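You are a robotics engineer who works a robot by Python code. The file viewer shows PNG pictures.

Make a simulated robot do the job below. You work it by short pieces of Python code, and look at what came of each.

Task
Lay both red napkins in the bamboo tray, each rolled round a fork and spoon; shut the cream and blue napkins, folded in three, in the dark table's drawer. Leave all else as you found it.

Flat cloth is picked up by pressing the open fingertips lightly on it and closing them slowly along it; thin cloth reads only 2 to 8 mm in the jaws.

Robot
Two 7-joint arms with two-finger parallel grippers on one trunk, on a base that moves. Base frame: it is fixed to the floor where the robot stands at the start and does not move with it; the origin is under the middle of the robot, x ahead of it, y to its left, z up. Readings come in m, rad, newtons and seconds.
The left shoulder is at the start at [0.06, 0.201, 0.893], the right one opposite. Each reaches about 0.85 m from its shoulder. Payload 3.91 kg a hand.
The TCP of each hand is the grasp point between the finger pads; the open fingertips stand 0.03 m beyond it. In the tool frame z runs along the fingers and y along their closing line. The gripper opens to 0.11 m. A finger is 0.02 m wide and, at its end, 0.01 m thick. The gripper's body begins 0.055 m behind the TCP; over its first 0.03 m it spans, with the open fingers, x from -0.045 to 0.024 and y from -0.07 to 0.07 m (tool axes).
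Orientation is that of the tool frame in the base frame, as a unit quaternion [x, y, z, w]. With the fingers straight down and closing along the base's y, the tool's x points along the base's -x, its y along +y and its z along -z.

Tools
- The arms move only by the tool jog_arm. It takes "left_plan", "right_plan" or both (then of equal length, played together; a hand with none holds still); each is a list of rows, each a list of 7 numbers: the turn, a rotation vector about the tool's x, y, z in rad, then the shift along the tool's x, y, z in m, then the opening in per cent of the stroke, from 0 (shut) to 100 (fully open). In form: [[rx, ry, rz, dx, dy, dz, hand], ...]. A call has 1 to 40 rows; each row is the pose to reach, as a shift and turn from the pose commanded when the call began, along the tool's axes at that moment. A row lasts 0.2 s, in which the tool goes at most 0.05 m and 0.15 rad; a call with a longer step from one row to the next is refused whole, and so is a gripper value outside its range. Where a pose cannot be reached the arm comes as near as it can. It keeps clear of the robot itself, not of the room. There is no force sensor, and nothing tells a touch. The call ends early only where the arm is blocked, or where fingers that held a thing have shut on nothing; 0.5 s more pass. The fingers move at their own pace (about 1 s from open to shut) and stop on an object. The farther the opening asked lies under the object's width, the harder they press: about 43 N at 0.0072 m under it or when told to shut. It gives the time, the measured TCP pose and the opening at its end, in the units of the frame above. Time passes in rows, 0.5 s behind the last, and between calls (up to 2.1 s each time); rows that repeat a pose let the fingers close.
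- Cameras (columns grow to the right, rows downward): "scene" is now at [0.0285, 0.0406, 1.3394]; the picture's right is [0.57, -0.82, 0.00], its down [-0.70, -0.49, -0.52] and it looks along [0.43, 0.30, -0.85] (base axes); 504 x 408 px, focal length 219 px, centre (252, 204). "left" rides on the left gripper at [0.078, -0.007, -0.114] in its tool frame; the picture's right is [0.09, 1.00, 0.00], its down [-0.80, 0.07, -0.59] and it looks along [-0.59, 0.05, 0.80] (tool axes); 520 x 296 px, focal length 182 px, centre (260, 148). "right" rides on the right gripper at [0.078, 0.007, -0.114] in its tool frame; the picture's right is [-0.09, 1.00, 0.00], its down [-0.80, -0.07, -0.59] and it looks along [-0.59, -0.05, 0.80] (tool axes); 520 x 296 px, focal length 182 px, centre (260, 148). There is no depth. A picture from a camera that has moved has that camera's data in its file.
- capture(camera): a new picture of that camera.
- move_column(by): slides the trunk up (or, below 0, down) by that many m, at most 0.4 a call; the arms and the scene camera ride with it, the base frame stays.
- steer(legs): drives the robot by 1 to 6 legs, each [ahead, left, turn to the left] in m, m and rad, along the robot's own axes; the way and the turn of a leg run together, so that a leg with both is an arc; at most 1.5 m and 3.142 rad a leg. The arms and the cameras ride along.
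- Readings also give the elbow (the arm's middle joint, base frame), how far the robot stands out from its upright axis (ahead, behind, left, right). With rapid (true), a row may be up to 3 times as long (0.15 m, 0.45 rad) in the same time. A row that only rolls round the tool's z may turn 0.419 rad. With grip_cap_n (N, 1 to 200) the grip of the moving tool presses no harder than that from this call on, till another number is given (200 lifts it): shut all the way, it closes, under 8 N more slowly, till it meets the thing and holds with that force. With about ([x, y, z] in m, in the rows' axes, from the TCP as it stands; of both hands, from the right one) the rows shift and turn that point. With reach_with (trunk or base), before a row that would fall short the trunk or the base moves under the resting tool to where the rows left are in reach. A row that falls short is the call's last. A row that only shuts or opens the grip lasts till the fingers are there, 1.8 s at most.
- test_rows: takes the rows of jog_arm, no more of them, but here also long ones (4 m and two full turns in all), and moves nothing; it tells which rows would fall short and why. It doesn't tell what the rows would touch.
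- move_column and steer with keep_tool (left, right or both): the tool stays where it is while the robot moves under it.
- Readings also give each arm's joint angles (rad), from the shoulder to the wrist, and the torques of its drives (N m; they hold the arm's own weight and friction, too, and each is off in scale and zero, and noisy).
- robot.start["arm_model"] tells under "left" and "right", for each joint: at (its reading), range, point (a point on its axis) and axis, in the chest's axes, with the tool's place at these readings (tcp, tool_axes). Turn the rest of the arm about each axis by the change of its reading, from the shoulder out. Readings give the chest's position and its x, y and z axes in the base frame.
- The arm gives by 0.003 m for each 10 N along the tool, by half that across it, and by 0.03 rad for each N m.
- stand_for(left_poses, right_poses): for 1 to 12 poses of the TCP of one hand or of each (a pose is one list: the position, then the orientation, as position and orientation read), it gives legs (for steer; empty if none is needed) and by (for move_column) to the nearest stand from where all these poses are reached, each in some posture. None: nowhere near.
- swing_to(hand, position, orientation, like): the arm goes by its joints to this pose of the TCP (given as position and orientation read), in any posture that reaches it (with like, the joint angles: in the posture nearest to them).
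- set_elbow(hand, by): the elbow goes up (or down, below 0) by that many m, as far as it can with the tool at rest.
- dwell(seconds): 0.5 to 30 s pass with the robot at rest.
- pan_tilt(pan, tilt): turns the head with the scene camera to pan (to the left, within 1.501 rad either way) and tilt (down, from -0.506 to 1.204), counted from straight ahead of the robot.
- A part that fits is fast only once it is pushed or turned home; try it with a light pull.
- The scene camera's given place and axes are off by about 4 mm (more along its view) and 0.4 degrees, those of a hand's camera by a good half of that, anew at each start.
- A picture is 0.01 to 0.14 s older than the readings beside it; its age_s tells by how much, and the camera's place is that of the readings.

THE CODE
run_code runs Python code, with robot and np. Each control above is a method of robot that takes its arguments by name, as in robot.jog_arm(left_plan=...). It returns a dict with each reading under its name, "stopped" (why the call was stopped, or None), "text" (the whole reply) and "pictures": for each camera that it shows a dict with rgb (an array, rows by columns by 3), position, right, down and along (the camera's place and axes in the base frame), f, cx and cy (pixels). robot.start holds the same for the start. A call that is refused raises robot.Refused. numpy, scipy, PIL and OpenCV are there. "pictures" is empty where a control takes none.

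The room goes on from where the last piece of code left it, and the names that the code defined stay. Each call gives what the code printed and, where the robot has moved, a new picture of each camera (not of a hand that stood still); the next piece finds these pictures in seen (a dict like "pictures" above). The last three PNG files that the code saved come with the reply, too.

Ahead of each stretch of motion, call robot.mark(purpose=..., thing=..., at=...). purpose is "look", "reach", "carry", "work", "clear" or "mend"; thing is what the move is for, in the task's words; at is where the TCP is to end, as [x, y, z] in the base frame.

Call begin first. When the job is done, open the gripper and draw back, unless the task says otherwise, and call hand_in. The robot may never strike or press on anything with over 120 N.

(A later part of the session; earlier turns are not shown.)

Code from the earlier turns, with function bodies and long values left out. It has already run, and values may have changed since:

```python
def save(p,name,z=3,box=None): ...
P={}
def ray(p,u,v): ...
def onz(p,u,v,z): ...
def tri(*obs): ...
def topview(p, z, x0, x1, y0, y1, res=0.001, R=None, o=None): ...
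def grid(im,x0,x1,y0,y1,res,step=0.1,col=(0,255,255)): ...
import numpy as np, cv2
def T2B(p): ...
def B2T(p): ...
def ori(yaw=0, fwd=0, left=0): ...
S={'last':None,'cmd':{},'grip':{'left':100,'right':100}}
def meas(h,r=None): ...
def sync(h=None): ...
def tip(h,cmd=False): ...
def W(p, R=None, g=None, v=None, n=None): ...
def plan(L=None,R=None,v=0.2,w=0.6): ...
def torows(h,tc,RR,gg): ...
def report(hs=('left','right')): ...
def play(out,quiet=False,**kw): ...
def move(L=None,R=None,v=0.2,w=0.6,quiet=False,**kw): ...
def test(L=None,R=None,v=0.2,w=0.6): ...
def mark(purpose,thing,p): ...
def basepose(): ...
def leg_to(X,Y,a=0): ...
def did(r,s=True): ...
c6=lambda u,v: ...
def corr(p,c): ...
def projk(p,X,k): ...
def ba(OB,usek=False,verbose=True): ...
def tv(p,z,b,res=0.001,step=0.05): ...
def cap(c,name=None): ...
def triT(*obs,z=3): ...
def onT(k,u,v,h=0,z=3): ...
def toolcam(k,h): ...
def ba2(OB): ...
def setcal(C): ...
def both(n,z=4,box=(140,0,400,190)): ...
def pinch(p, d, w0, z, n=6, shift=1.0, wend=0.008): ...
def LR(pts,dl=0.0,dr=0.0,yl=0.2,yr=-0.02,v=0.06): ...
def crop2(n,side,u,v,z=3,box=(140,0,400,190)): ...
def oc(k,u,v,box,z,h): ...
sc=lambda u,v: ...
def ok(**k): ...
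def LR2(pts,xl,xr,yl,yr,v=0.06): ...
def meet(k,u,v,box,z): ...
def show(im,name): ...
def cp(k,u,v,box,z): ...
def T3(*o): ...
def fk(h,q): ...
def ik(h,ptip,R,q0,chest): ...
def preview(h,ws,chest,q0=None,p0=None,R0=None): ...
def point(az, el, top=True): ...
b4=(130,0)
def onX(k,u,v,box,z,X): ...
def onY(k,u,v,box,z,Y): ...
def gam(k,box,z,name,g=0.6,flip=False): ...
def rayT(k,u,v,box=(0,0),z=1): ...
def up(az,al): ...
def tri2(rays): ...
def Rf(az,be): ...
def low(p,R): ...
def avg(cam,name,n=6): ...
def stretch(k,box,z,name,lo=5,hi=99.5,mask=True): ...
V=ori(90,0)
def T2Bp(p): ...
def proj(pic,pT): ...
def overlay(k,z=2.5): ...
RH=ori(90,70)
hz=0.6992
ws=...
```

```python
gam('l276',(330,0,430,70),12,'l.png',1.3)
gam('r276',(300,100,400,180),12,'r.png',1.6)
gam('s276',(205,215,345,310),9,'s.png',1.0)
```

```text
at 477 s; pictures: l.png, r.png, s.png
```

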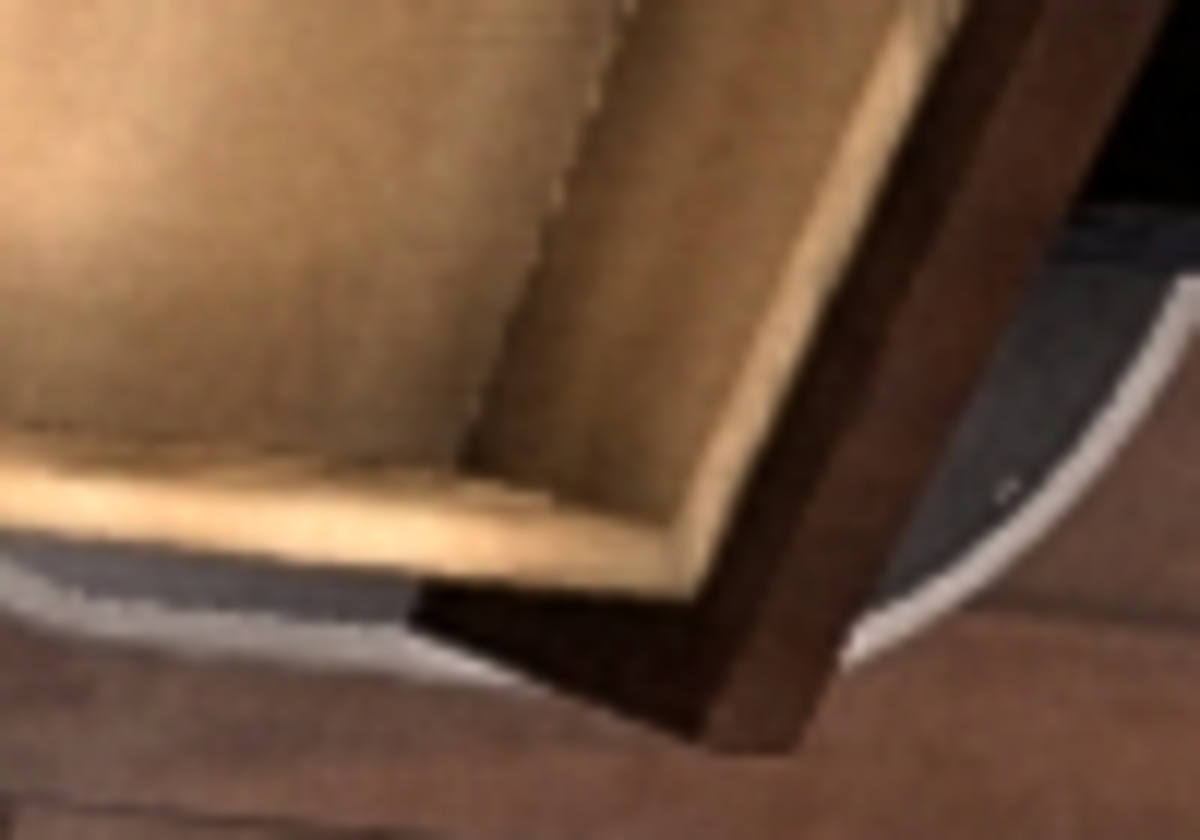

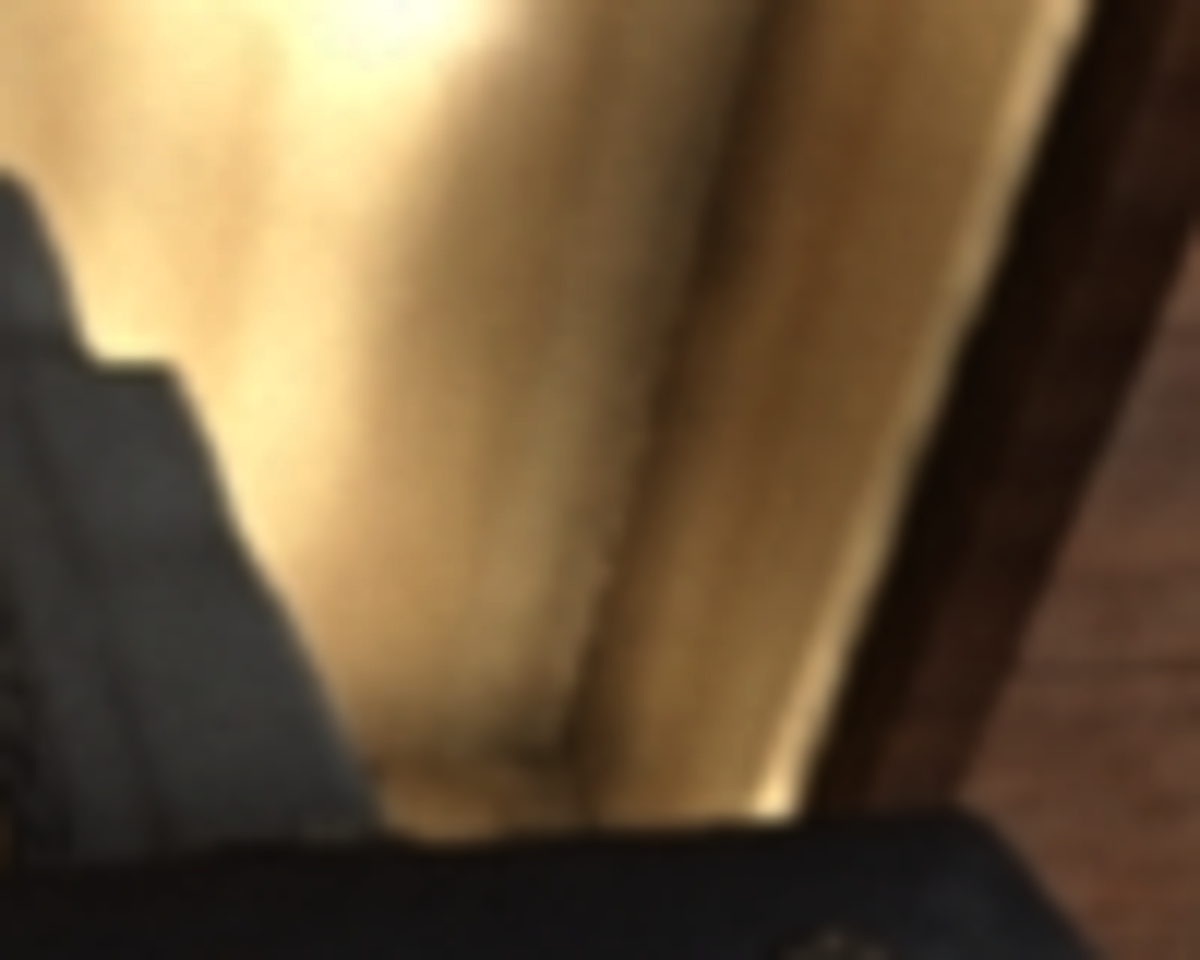

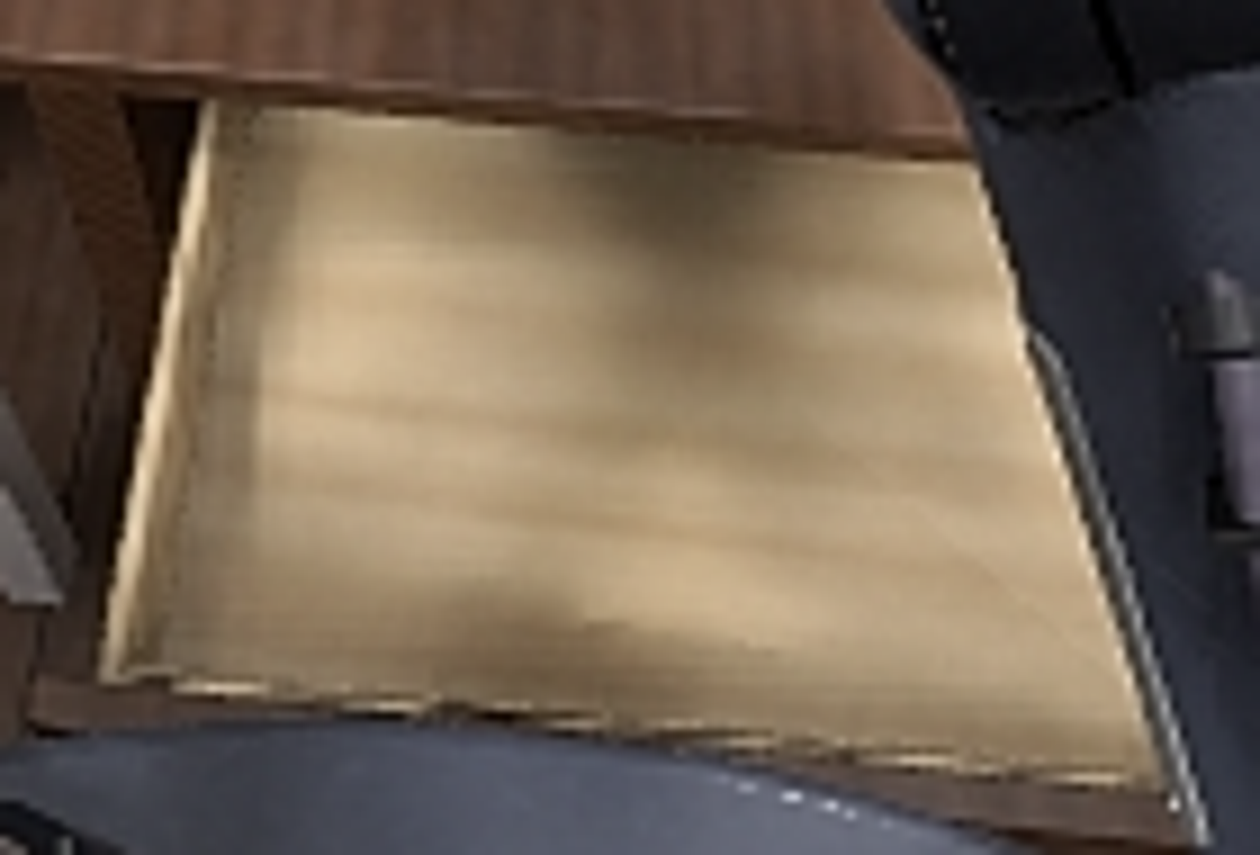

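```python
print('floor corner',T3(cp('l276',465,465,(330,0),12),cp('r276',565,755,(300,100),12)))
print('floor corner on X',onX('l276',465,465,(330,0),12,-0.243))
print('inner top corner',T3(cp('l276',672,530,(330,0),12),cp('s276',128,672,(205,215),9)))
print('panel top corner',T3(cp('l276',705,748,(330,0),12),cp('s276',40,675,(205,215),9)))
print('panel bottom corner',onX('l276',410,625,(330,0),12,-0.255))
print('cream L',[oc('l276',u,v,(0,0),2,0.005) for u,v in [(328,157),(290,0),(446,164)]])
print('cream R',[oc('r276',u,v,(0,0),2,0.005) for u,v in [(259,232),(290,272),(342,358),(400,205)]])
print('table edge',oc('l276',545,100,(0,0),2,0),oc('r276',530,180,(0,0),2,0))
```

```text
floor corner (array([-0.2394,  0.5044,  0.6735]), [0.0005, 0.0005])
floor corner on X [-0.243  0.505  0.666]
inner top corner (array([-0.2399,  0.5049,  0.7461]), [0.0017, 0.0017])
panel top corner (array([-0.2485,  0.5337,  0.767 ]), [0.002, 0.002])
panel bottom corner [-0.255  0.536  0.644]
cream L [array([0.1971, 0.5919, 0.8045]), array([0.1984, 0.4729, 0.8045]), array([0.0828, 0.5897, 0.8045])]
cream R [array([0.2181, 0.2466, 0.8045]), array([0.2103, 0.2872, 0.8045]), array([0.2046, 0.3985, 0.8045]), array([0.0933, 0.2334, 0.8045])]
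table edge [-0.008   0.5272  0.7995] [-0.012   0.2239  0.7995]
at 477 s; pictures: none, as the robot has not moved
```

```python
pL=np.array([0.184,0.565,0.801]);pR=np.array([0.199,0.268,0.801])
L=[W((0.16,pL[1],0.88),V,g=0.042),W((pL[0],pL[1],0.825),V,g=0.042)]
R=[W((0.17,0.26,0.875),V,g=0.042),W((pR[0],pR[1],0.825),V,g=0.042)]
ok(L=L+[W(pL,V)],R=R+[W(pR,V)])
preview('right',[(w['p'],w['R']) for w in R]+[(pR,V)],(-0.458,0.36,1.077))
if ok(L=L,R=R):
    mark('reach','cream napkin',(0.19,0.416,0.825))
    move(L=L,R=R,v=0.2,quiet=True)
report()
both('277')
stretch('l277',(130,0,390,190),5,'l.png')
gam('r277',(130,0,390,190),5,'r.png',2.0)
```

```text
9 rows: every row is in reach
right [0.17  0.26  0.875] q [-0.56  1.33 -1.    0.94  0.66  1.23 -1.69] err 0.0 elb [-0.12  0.29  1.21] wrist [0.17 0.26 1.11]
right [0.199 0.268 0.825] q [-0.45  1.47 -0.98  0.72  0.68  1.24 -1.62] err 0.0 elb [-0.1   0.28  1.16] wrist [0.2  0.27 1.06]
right [0.199 0.268 0.801] q [-0.43  1.51 -0.97  0.71  0.68  1.21 -1.62] err 0.0 elb [-0.09  0.28  1.15] wrist [0.2  0.27 1.04]
8 rows: every row is in reach
left tip [0.184  0.565  0.8249] err mm [-0.1 -0.  -0.1] deg [ 0.1 -0.2  0.1] w 0.0418 q [-0.222, 1.206, -0.583, 0.942, 0.213, 1.058, 1.466] tq [-7.77, -18.24, -0.87, -4.69, -0.05, -0.11, 0.07] elb [-0.09  0.53  1.21]
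right tip [0.1995 0.267  0.8253] err mm [ 0.6 -1.   0.3] deg [-0.1  0.2  0.2] w 0.0416 q [-0.447, 1.456, -0.953, 0.712, 0.639, 1.246, -1.611] tq [-6.94, -17.81, -2.25, -6.51, -0.16, 0.07, 0.13] elb [-0.1   0.28  1.16]
t 479.2 stopped None chest [-0.457  0.36   1.076]
at 479 s; pictures: scene, right, left, l.png, r.png
```

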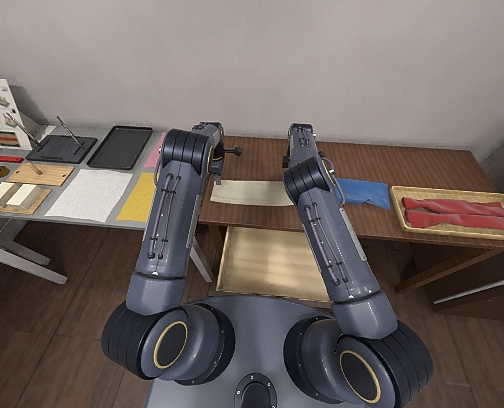

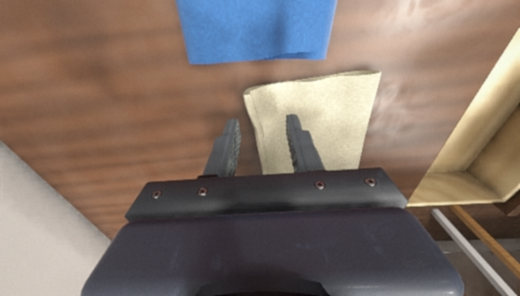

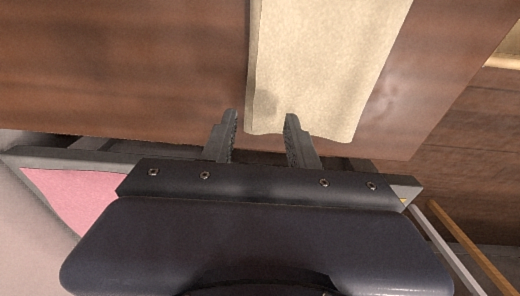

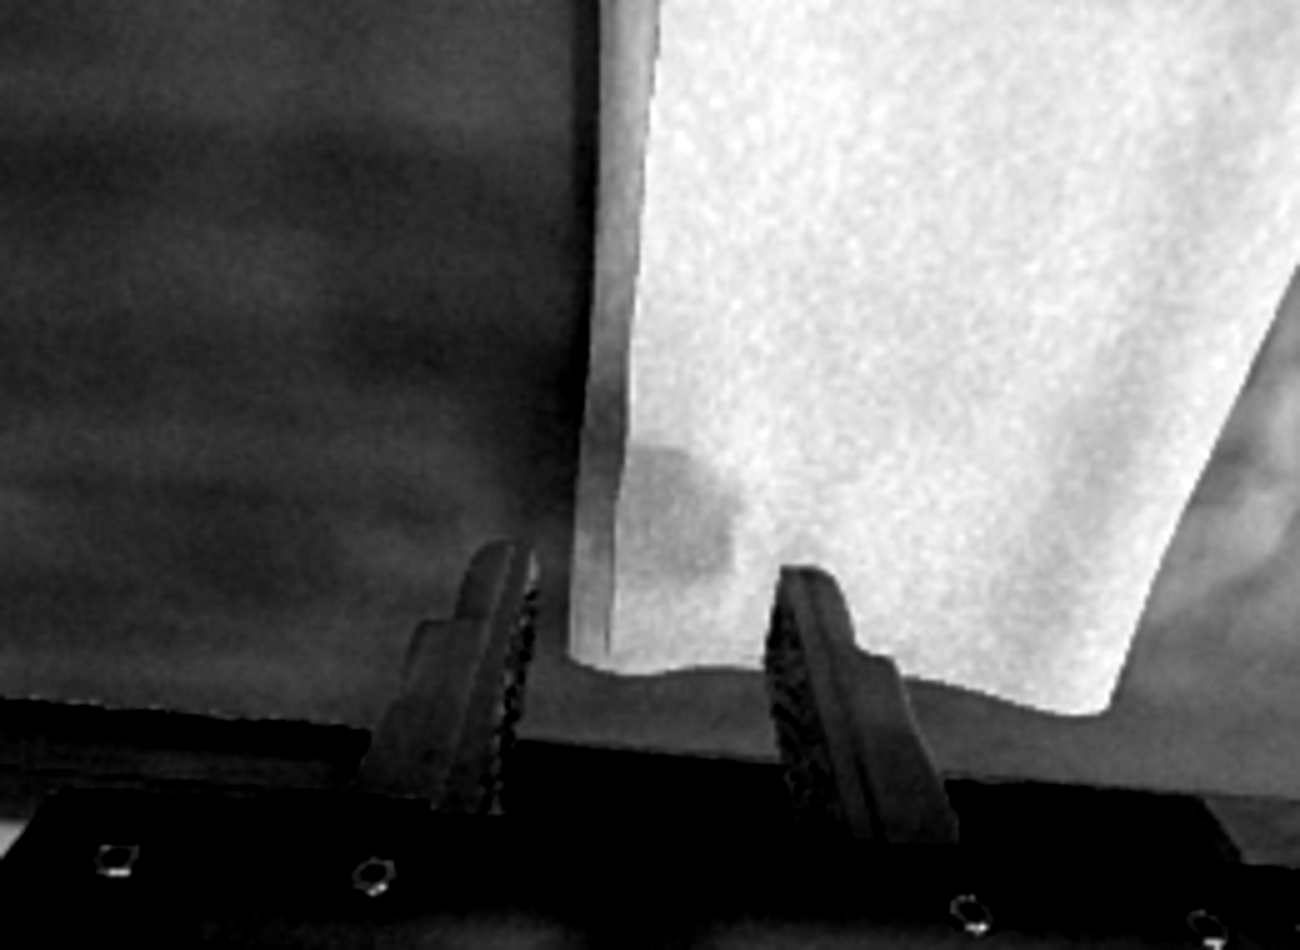

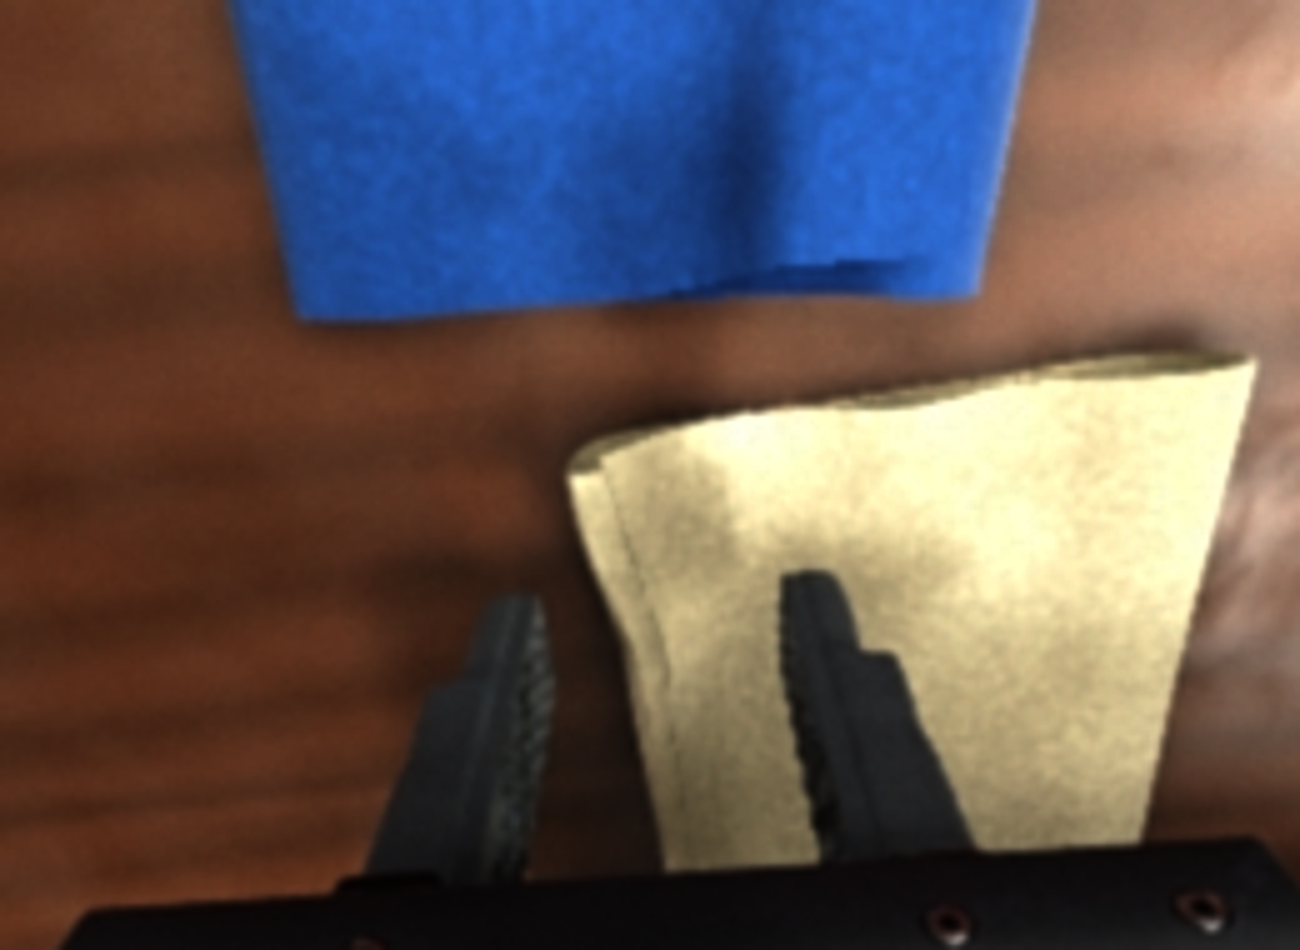

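```python
for u,v in [(570,650),(574,540),(580,440)]: print('L fold',oc('l277',u,v,b4,5,0.004))
for u,v in [(568,475),(585,540),(610,600),(630,660)]: print('R fold',oc('r277',u,v,b4,5,0.005))
print('L flap',oc('l277',614,540,b4,5,0.008),'R flap',oc('r277',632,545,b4,5,0.009))
```

```text
L fold [0.1999 0.5889 0.8035]
L fold [0.1999 0.5638 0.8035]
L fold [0.1995 0.5441 0.8035]
R fold [0.2145 0.2447 0.8045]
R fold [0.213  0.2577 0.8045]
R fold [0.2096 0.2709 0.8045]
R fold [0.207  0.2852 0.8045]
L flap [0.1921 0.5613 0.8075] R flap [0.2039 0.2577 0.8085]
at 479 s; pictures: none, as the robot has not moved
```

```python
pL=np.array([0.183,0.565,0.801]);pR=np.array([0.1945,0.268,0.801])
def half(p,ws_):
    return [W(p+[-(0.042-w)/2,0,0],g=w) for w in ws_]
L=[W((pL[0],pL[1],0.811),V,g=0.042),W(pL,V,g=0.042,v=0.03)]+half(pL,(0.037,0.031,0.025,0.019))
R=[W((pR[0],pR[1],0.811),V,g=0.042),W(pR,V,g=0.042,v=0.03)]+half(pR,(0.037,0.031,0.025,0.019))
mark('reach','cream napkin',(0.175,0.416,0.803))
move(L=L,R=R,v=0.06,quiet=True)
report()
both('278')
stretch('l278',(170,30,370,180),6,'l.png')
gam('r278',(170,60,370,180),6,'r.png',1.6)
```

```text
left tip [0.1716 0.5648 0.8024] err mm [ 0.  -0.2  1.4] deg [ 0.1 -0.1  0.1] w 0.0196 q [-0.22, 1.216, -0.574, 1.012, 0.218, 0.979, 1.457] tq [-6.42, -15.75, -0.8, -3.91, -0.08, 0.08, 0.06] elb [-0.09  0.53  1.21]
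right tip [0.1835 0.2673 0.8022] err mm [ 0.6 -0.8  1.2] deg [0.1 0.1 0.3] w 0.0189 q [-0.485, 1.47, -0.963, 0.833, 0.689, 1.159, -1.662] tq [-6.11, -15.56, -2.67, -5.44, -0.28, 0.21, 0.21] elb [-0.1   0.29  1.16]
t 481.7 stopped None chest [-0.458  0.36   1.078]
at 482 s; pictures: scene, right, left, l.png, r.png
```

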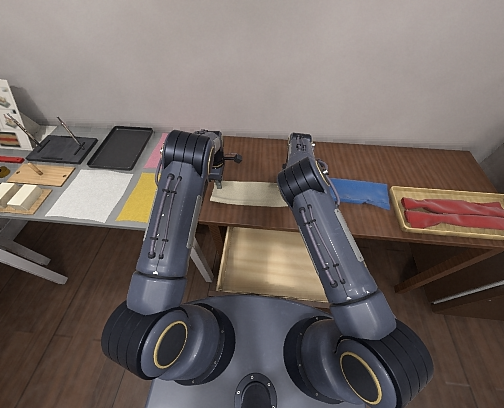

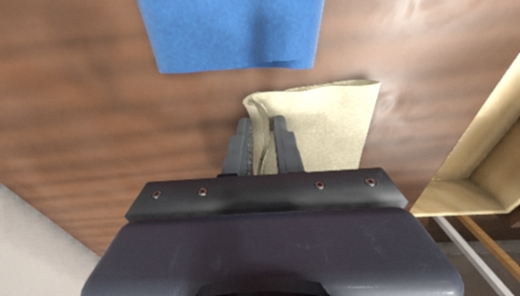

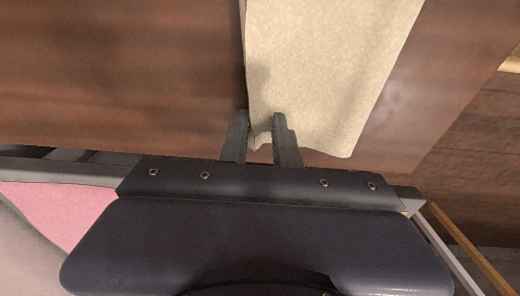

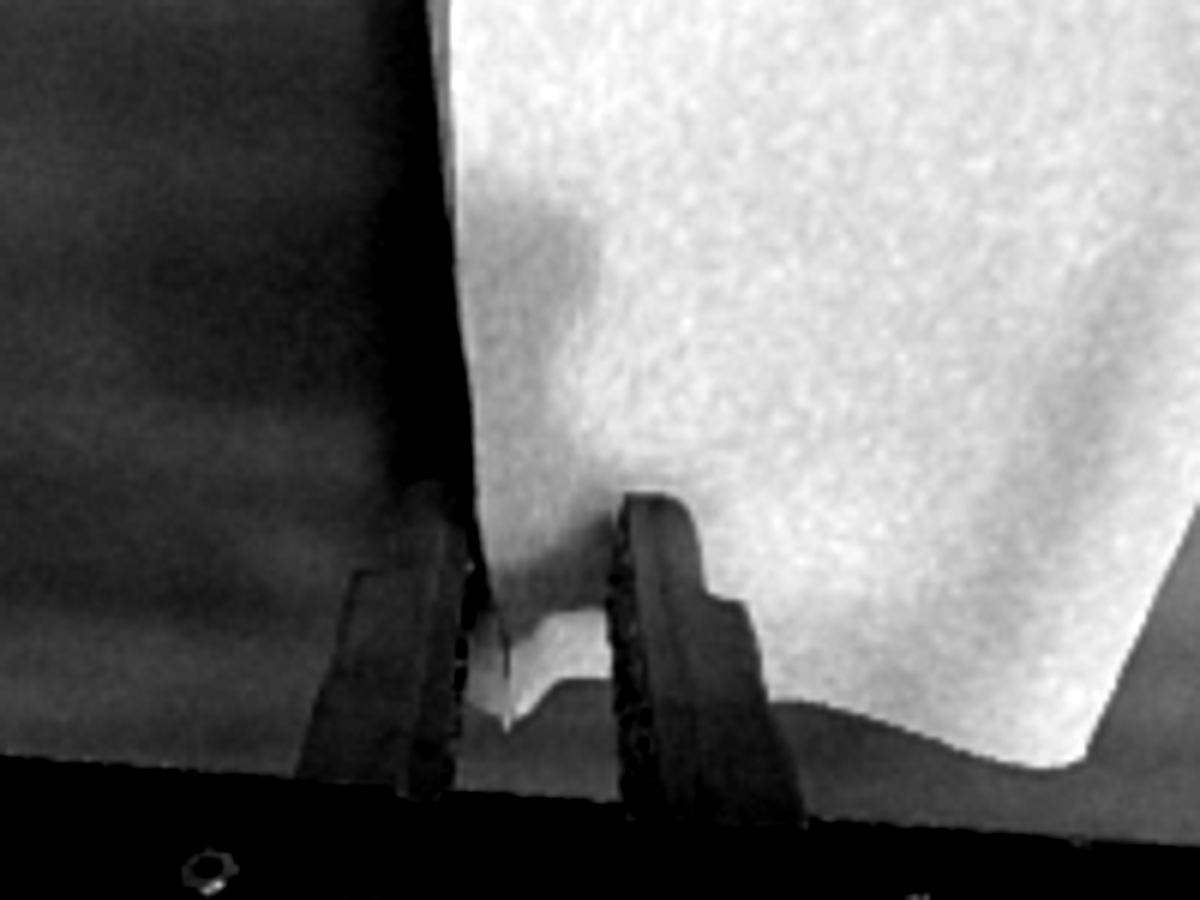

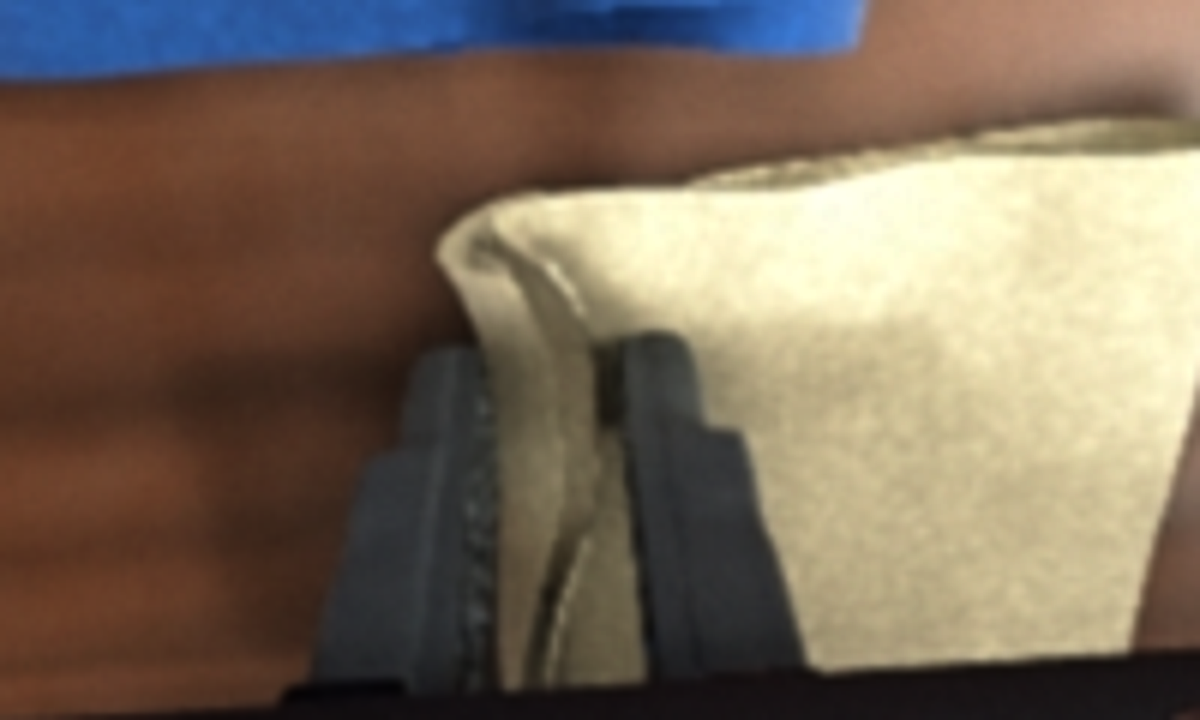

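```python
L=half(pL,(0.013,0.008))+[W(pL+[-0.018,0,0],g=0.0),W(None)]
R=half(pR,(0.013,0.008))+[W(pR+[-0.018,0,0],g=0.0),W(None)]
move(L=L,R=R,v=0.06,quiet=True)
report()
both('279')
stretch('l279',(170,30,370,180),6,'l.png')
gam('r279',(170,60,370,180),6,'r.png',1.6)
```

```text
left tip [0.1652 0.5645 0.8023] err mm [ 0.3 -0.6  1.3] deg [0.1 0.1 0.1] w 0.0025 q [-0.229, 1.203, -0.574, 1.047, 0.218, 0.962, 1.454] tq [-6.98, -15.91, -0.76, -3.4, -0.06, 0.1, 0.06] elb [-0.09  0.53  1.22]
right tip [0.1772 0.267  0.8026] err mm [ 0.8 -1.1  1.6] deg [0.  0.2 0.3] w 0.0025 q [-0.503, 1.456, -0.96, 0.878, 0.688, 1.14, -1.676] tq [-6.0, -15.35, -2.25, -4.8, -0.16, 0.3, 0.2] elb [-0.11  0.29  1.17]
t 483.2 stopped None chest [-0.458  0.36   1.078]
at 483 s; pictures: scene, right, left, l.png, r.png
```

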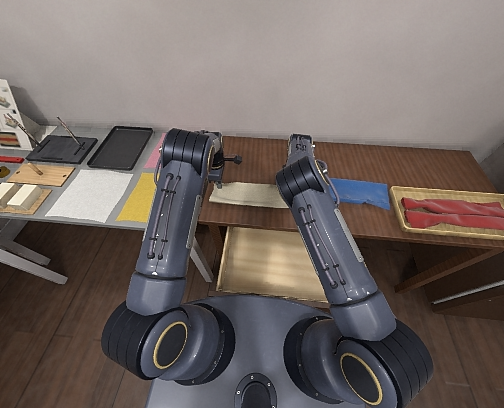

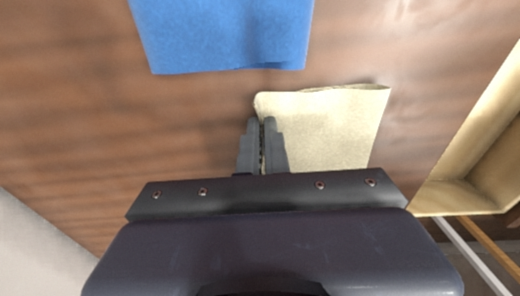

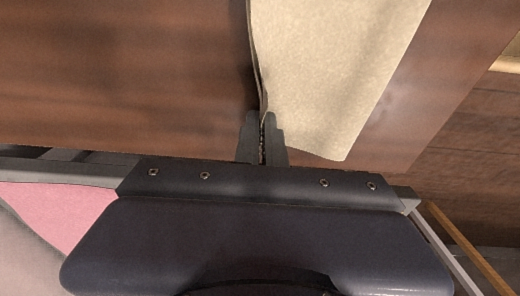

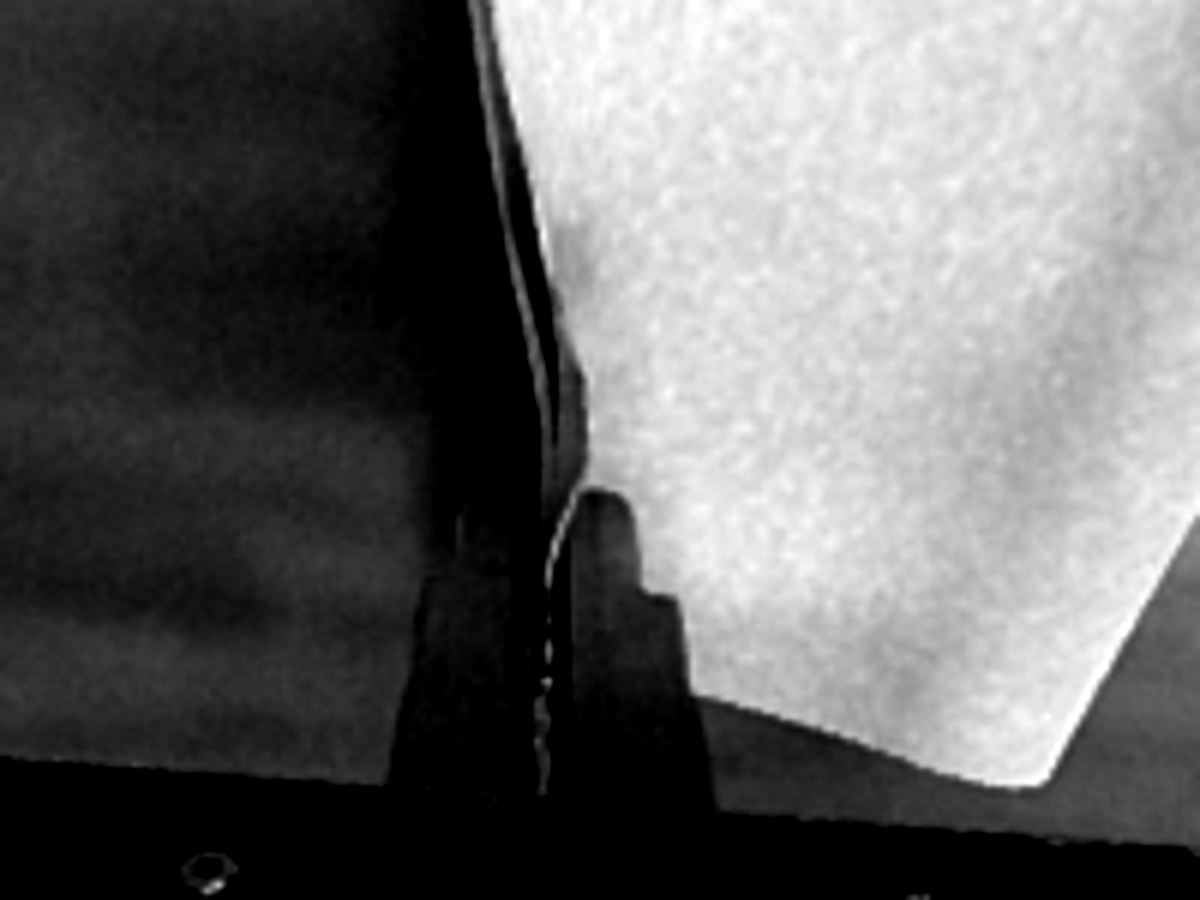

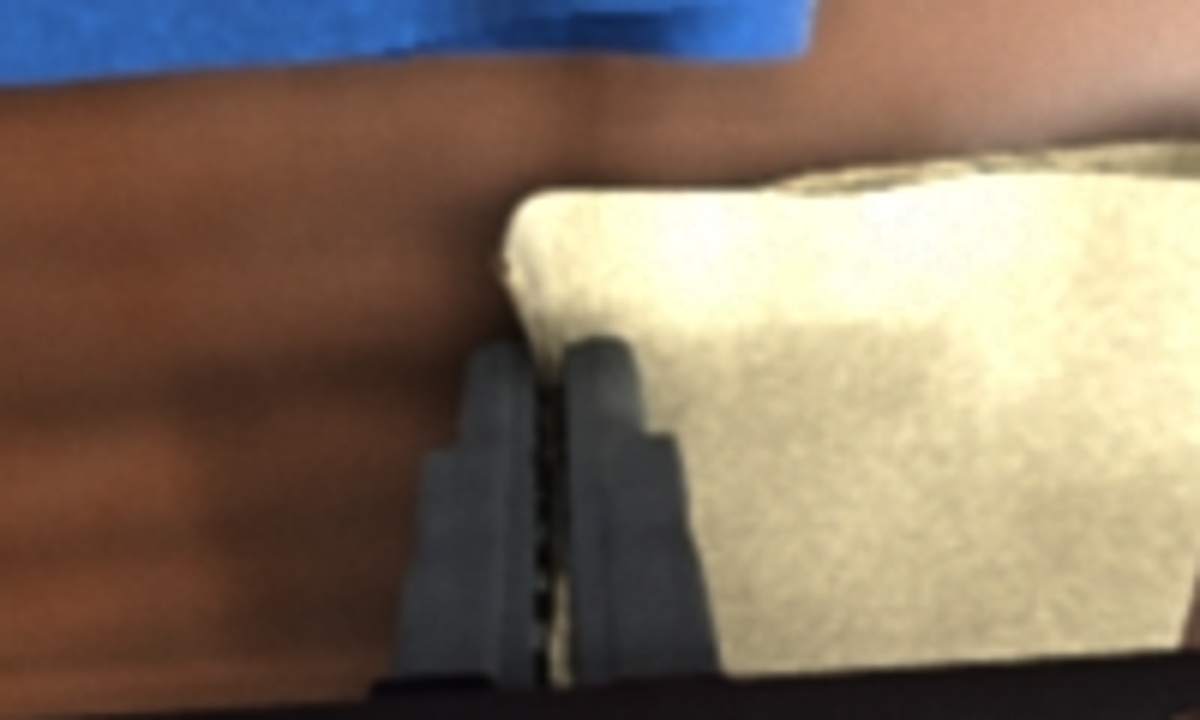

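```python
L=[W((0.158,0.565,0.835),V),W((0.128,0.5655,0.882),V),W((0.09,0.566,0.915),V)]
R=[W((0.168,0.268,0.835),V),W((0.134,0.268,0.882),V),W((0.09,0.268,0.915),V)]
mark('carry','cream napkin',(0.09,0.417,0.915))
move(L=L,R=R,v=0.12,quiet=True)
report()
both('280')
stretch('l280',(130,0,390,190),5,'l.png')
gam('r280',(130,30,390,190),5,'r.png',1.3)
save(P['s280'],'s.png',8,(195,160,345,240))
```

```text
left tip [0.0896 0.5657 0.9147] err mm [-0.4 -0.3 -0.3] deg [-0.  -0.   0.1] w 0.0025 q [-0.435, 0.84, -0.654, 1.428, 0.143, 0.977, 1.464] tq [-5.84, -12.79, -0.8, -4.89, -0.07, -0.01, 0.11] elb [-0.17  0.54  1.32]
right tip [0.0902 0.2673 0.9153] err mm [ 0.3 -0.7  0.3] deg [0.  0.2 0.3] w 0.0025 q [-0.803, 1.129, -1.031, 1.351, 0.613, 1.121, -1.744] tq [-5.62, -13.68, -3.38, -5.89, -0.3, 0.15, 0.23] elb [-0.19  0.31  1.29]
t 485.3 stopped None chest [-0.458  0.36   1.077]
at 487 s; pictures: scene, right, left, l.png, r.png, s.png
```

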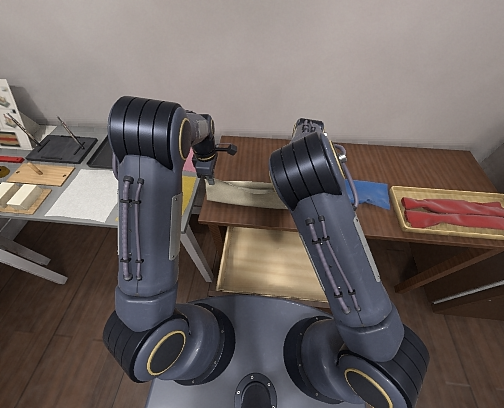

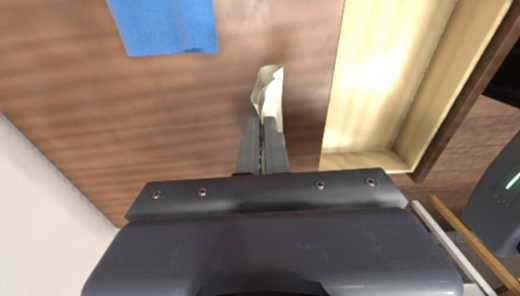

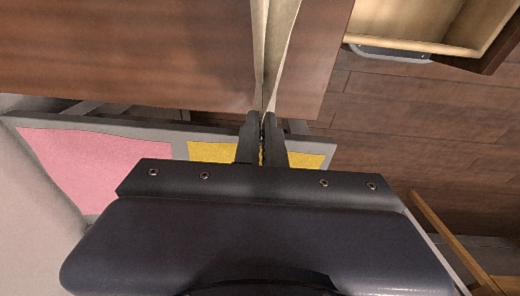

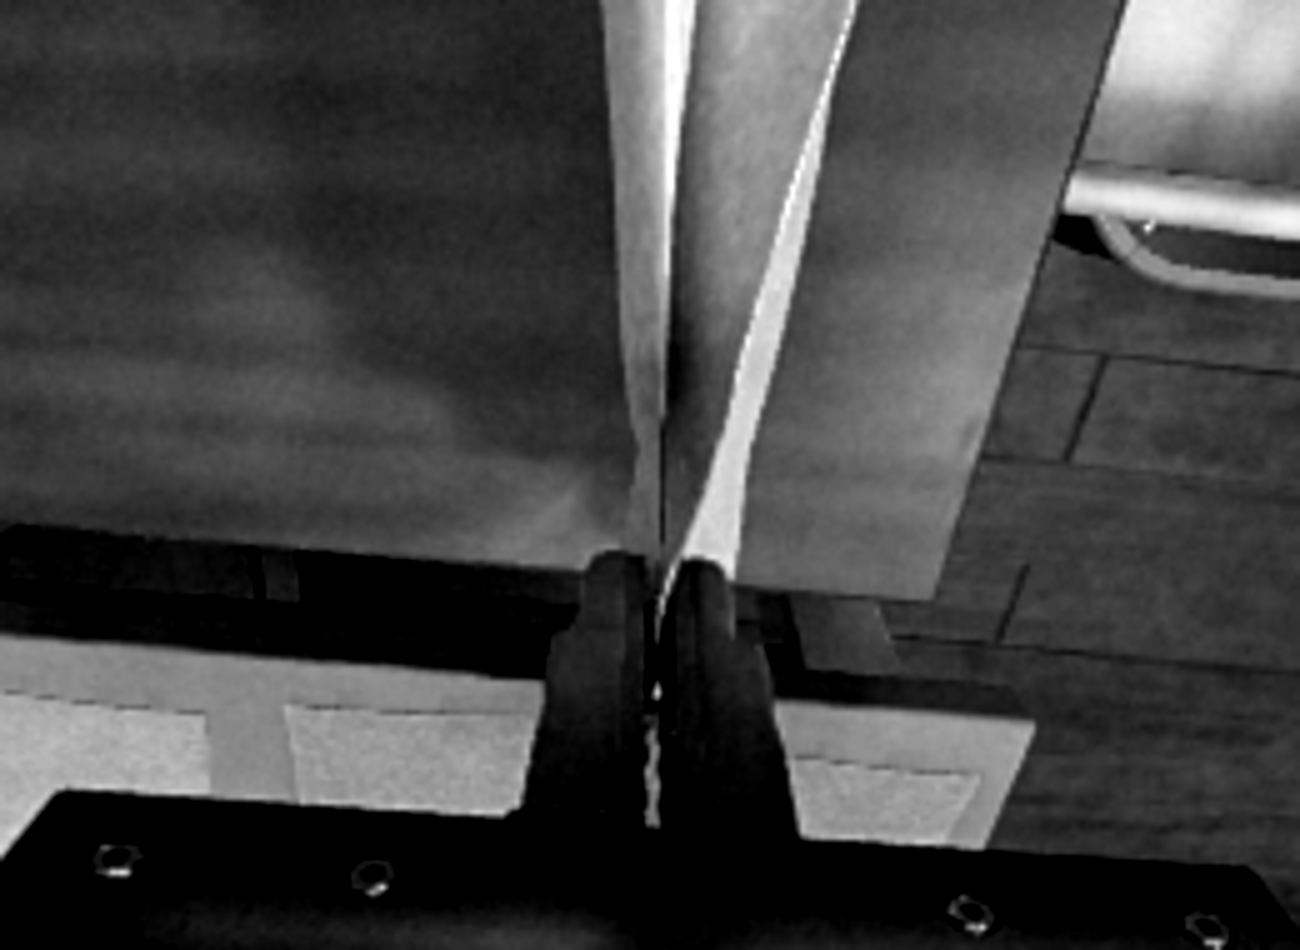

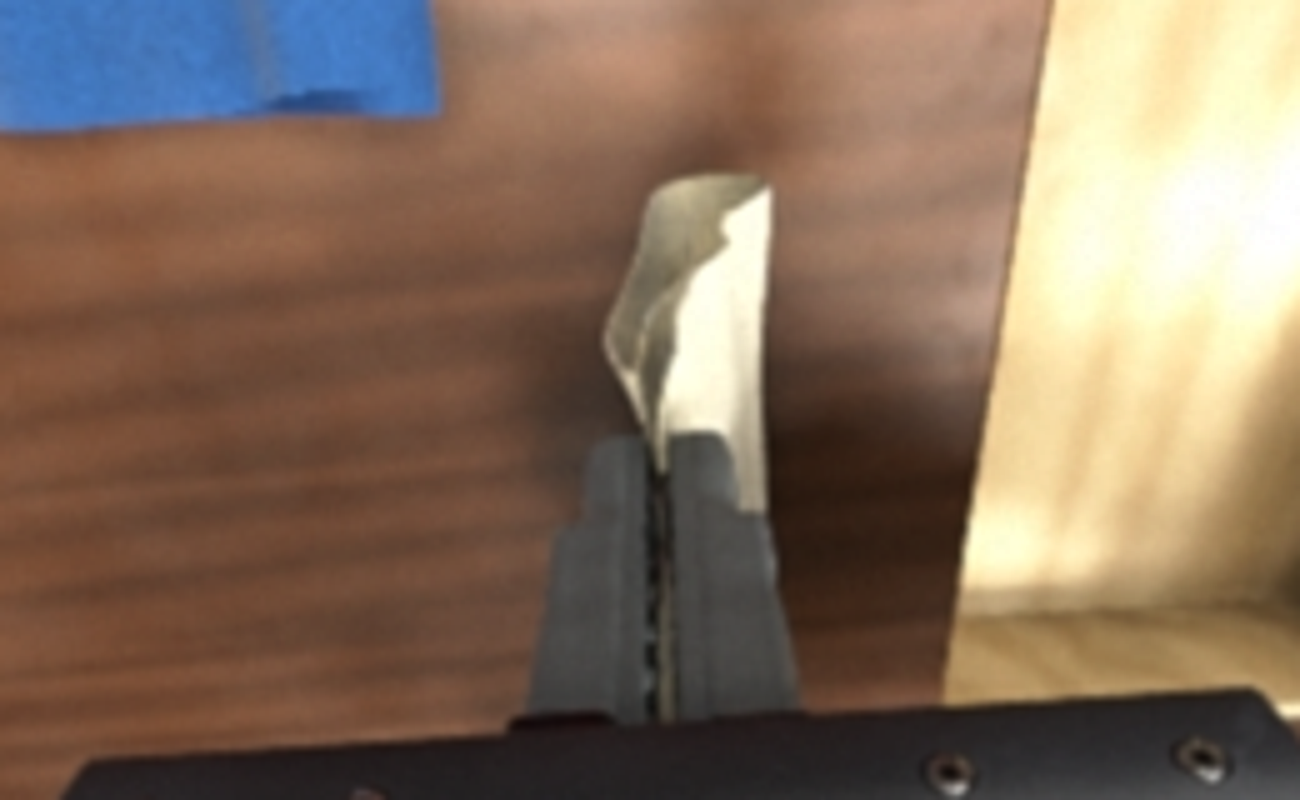

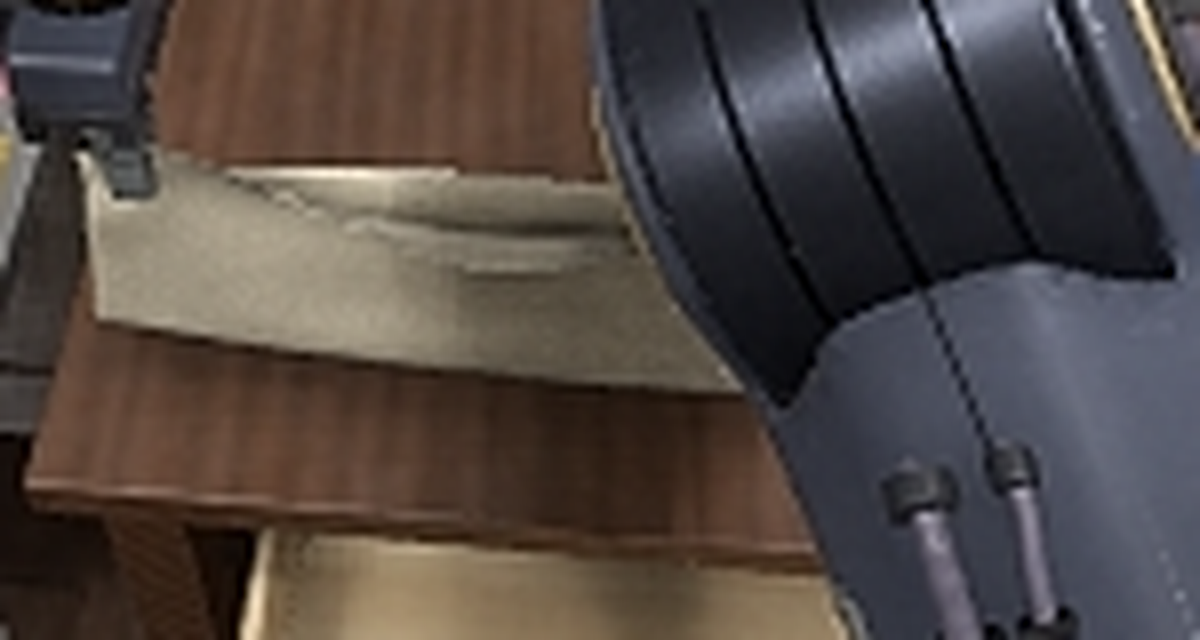

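```python
L=[W((0.08,0.569,0.916),V)];R=[W((0.08,0.265,0.916),V)]
move(L=L,R=R,v=0.03,quiet=True)
report()
both('281')
stretch('l281',(130,0,390,190),5,'l.png')
gam('r281',(130,30,390,190),5,'r.png',1.3)
save(P['s281'],'s.png',8,(195,160,345,240))
```

```text
left tip [0.0799 0.5686 0.916 ] err mm [-0.  -0.4 -0. ] deg [-0.1  0.1  0.1] w 0.0025 q [-0.443, 0.817, -0.66, 1.47, 0.138, 0.96, 1.461] tq [-5.83, -12.42, -0.98, -4.76, -0.11, -0.04, 0.1] elb [-0.18  0.54  1.33]
right tip [0.0798 0.2649 0.916 ] err mm [-0.1 -0.2 -0. ] deg [0.1 0.2 0.3] w 0.0025 q [-0.831, 1.121, -1.052, 1.401, 0.628, 1.105, -1.768] tq [-4.89, -13.49, -3.53, -6.28, -0.36, 0.15, 0.23] elb [-0.2   0.32  1.29]
t 487.6 stopped None chest [-0.458  0.36   1.077]
at 488 s; pictures: scene, right, left, l.png, r.png, s.png
```

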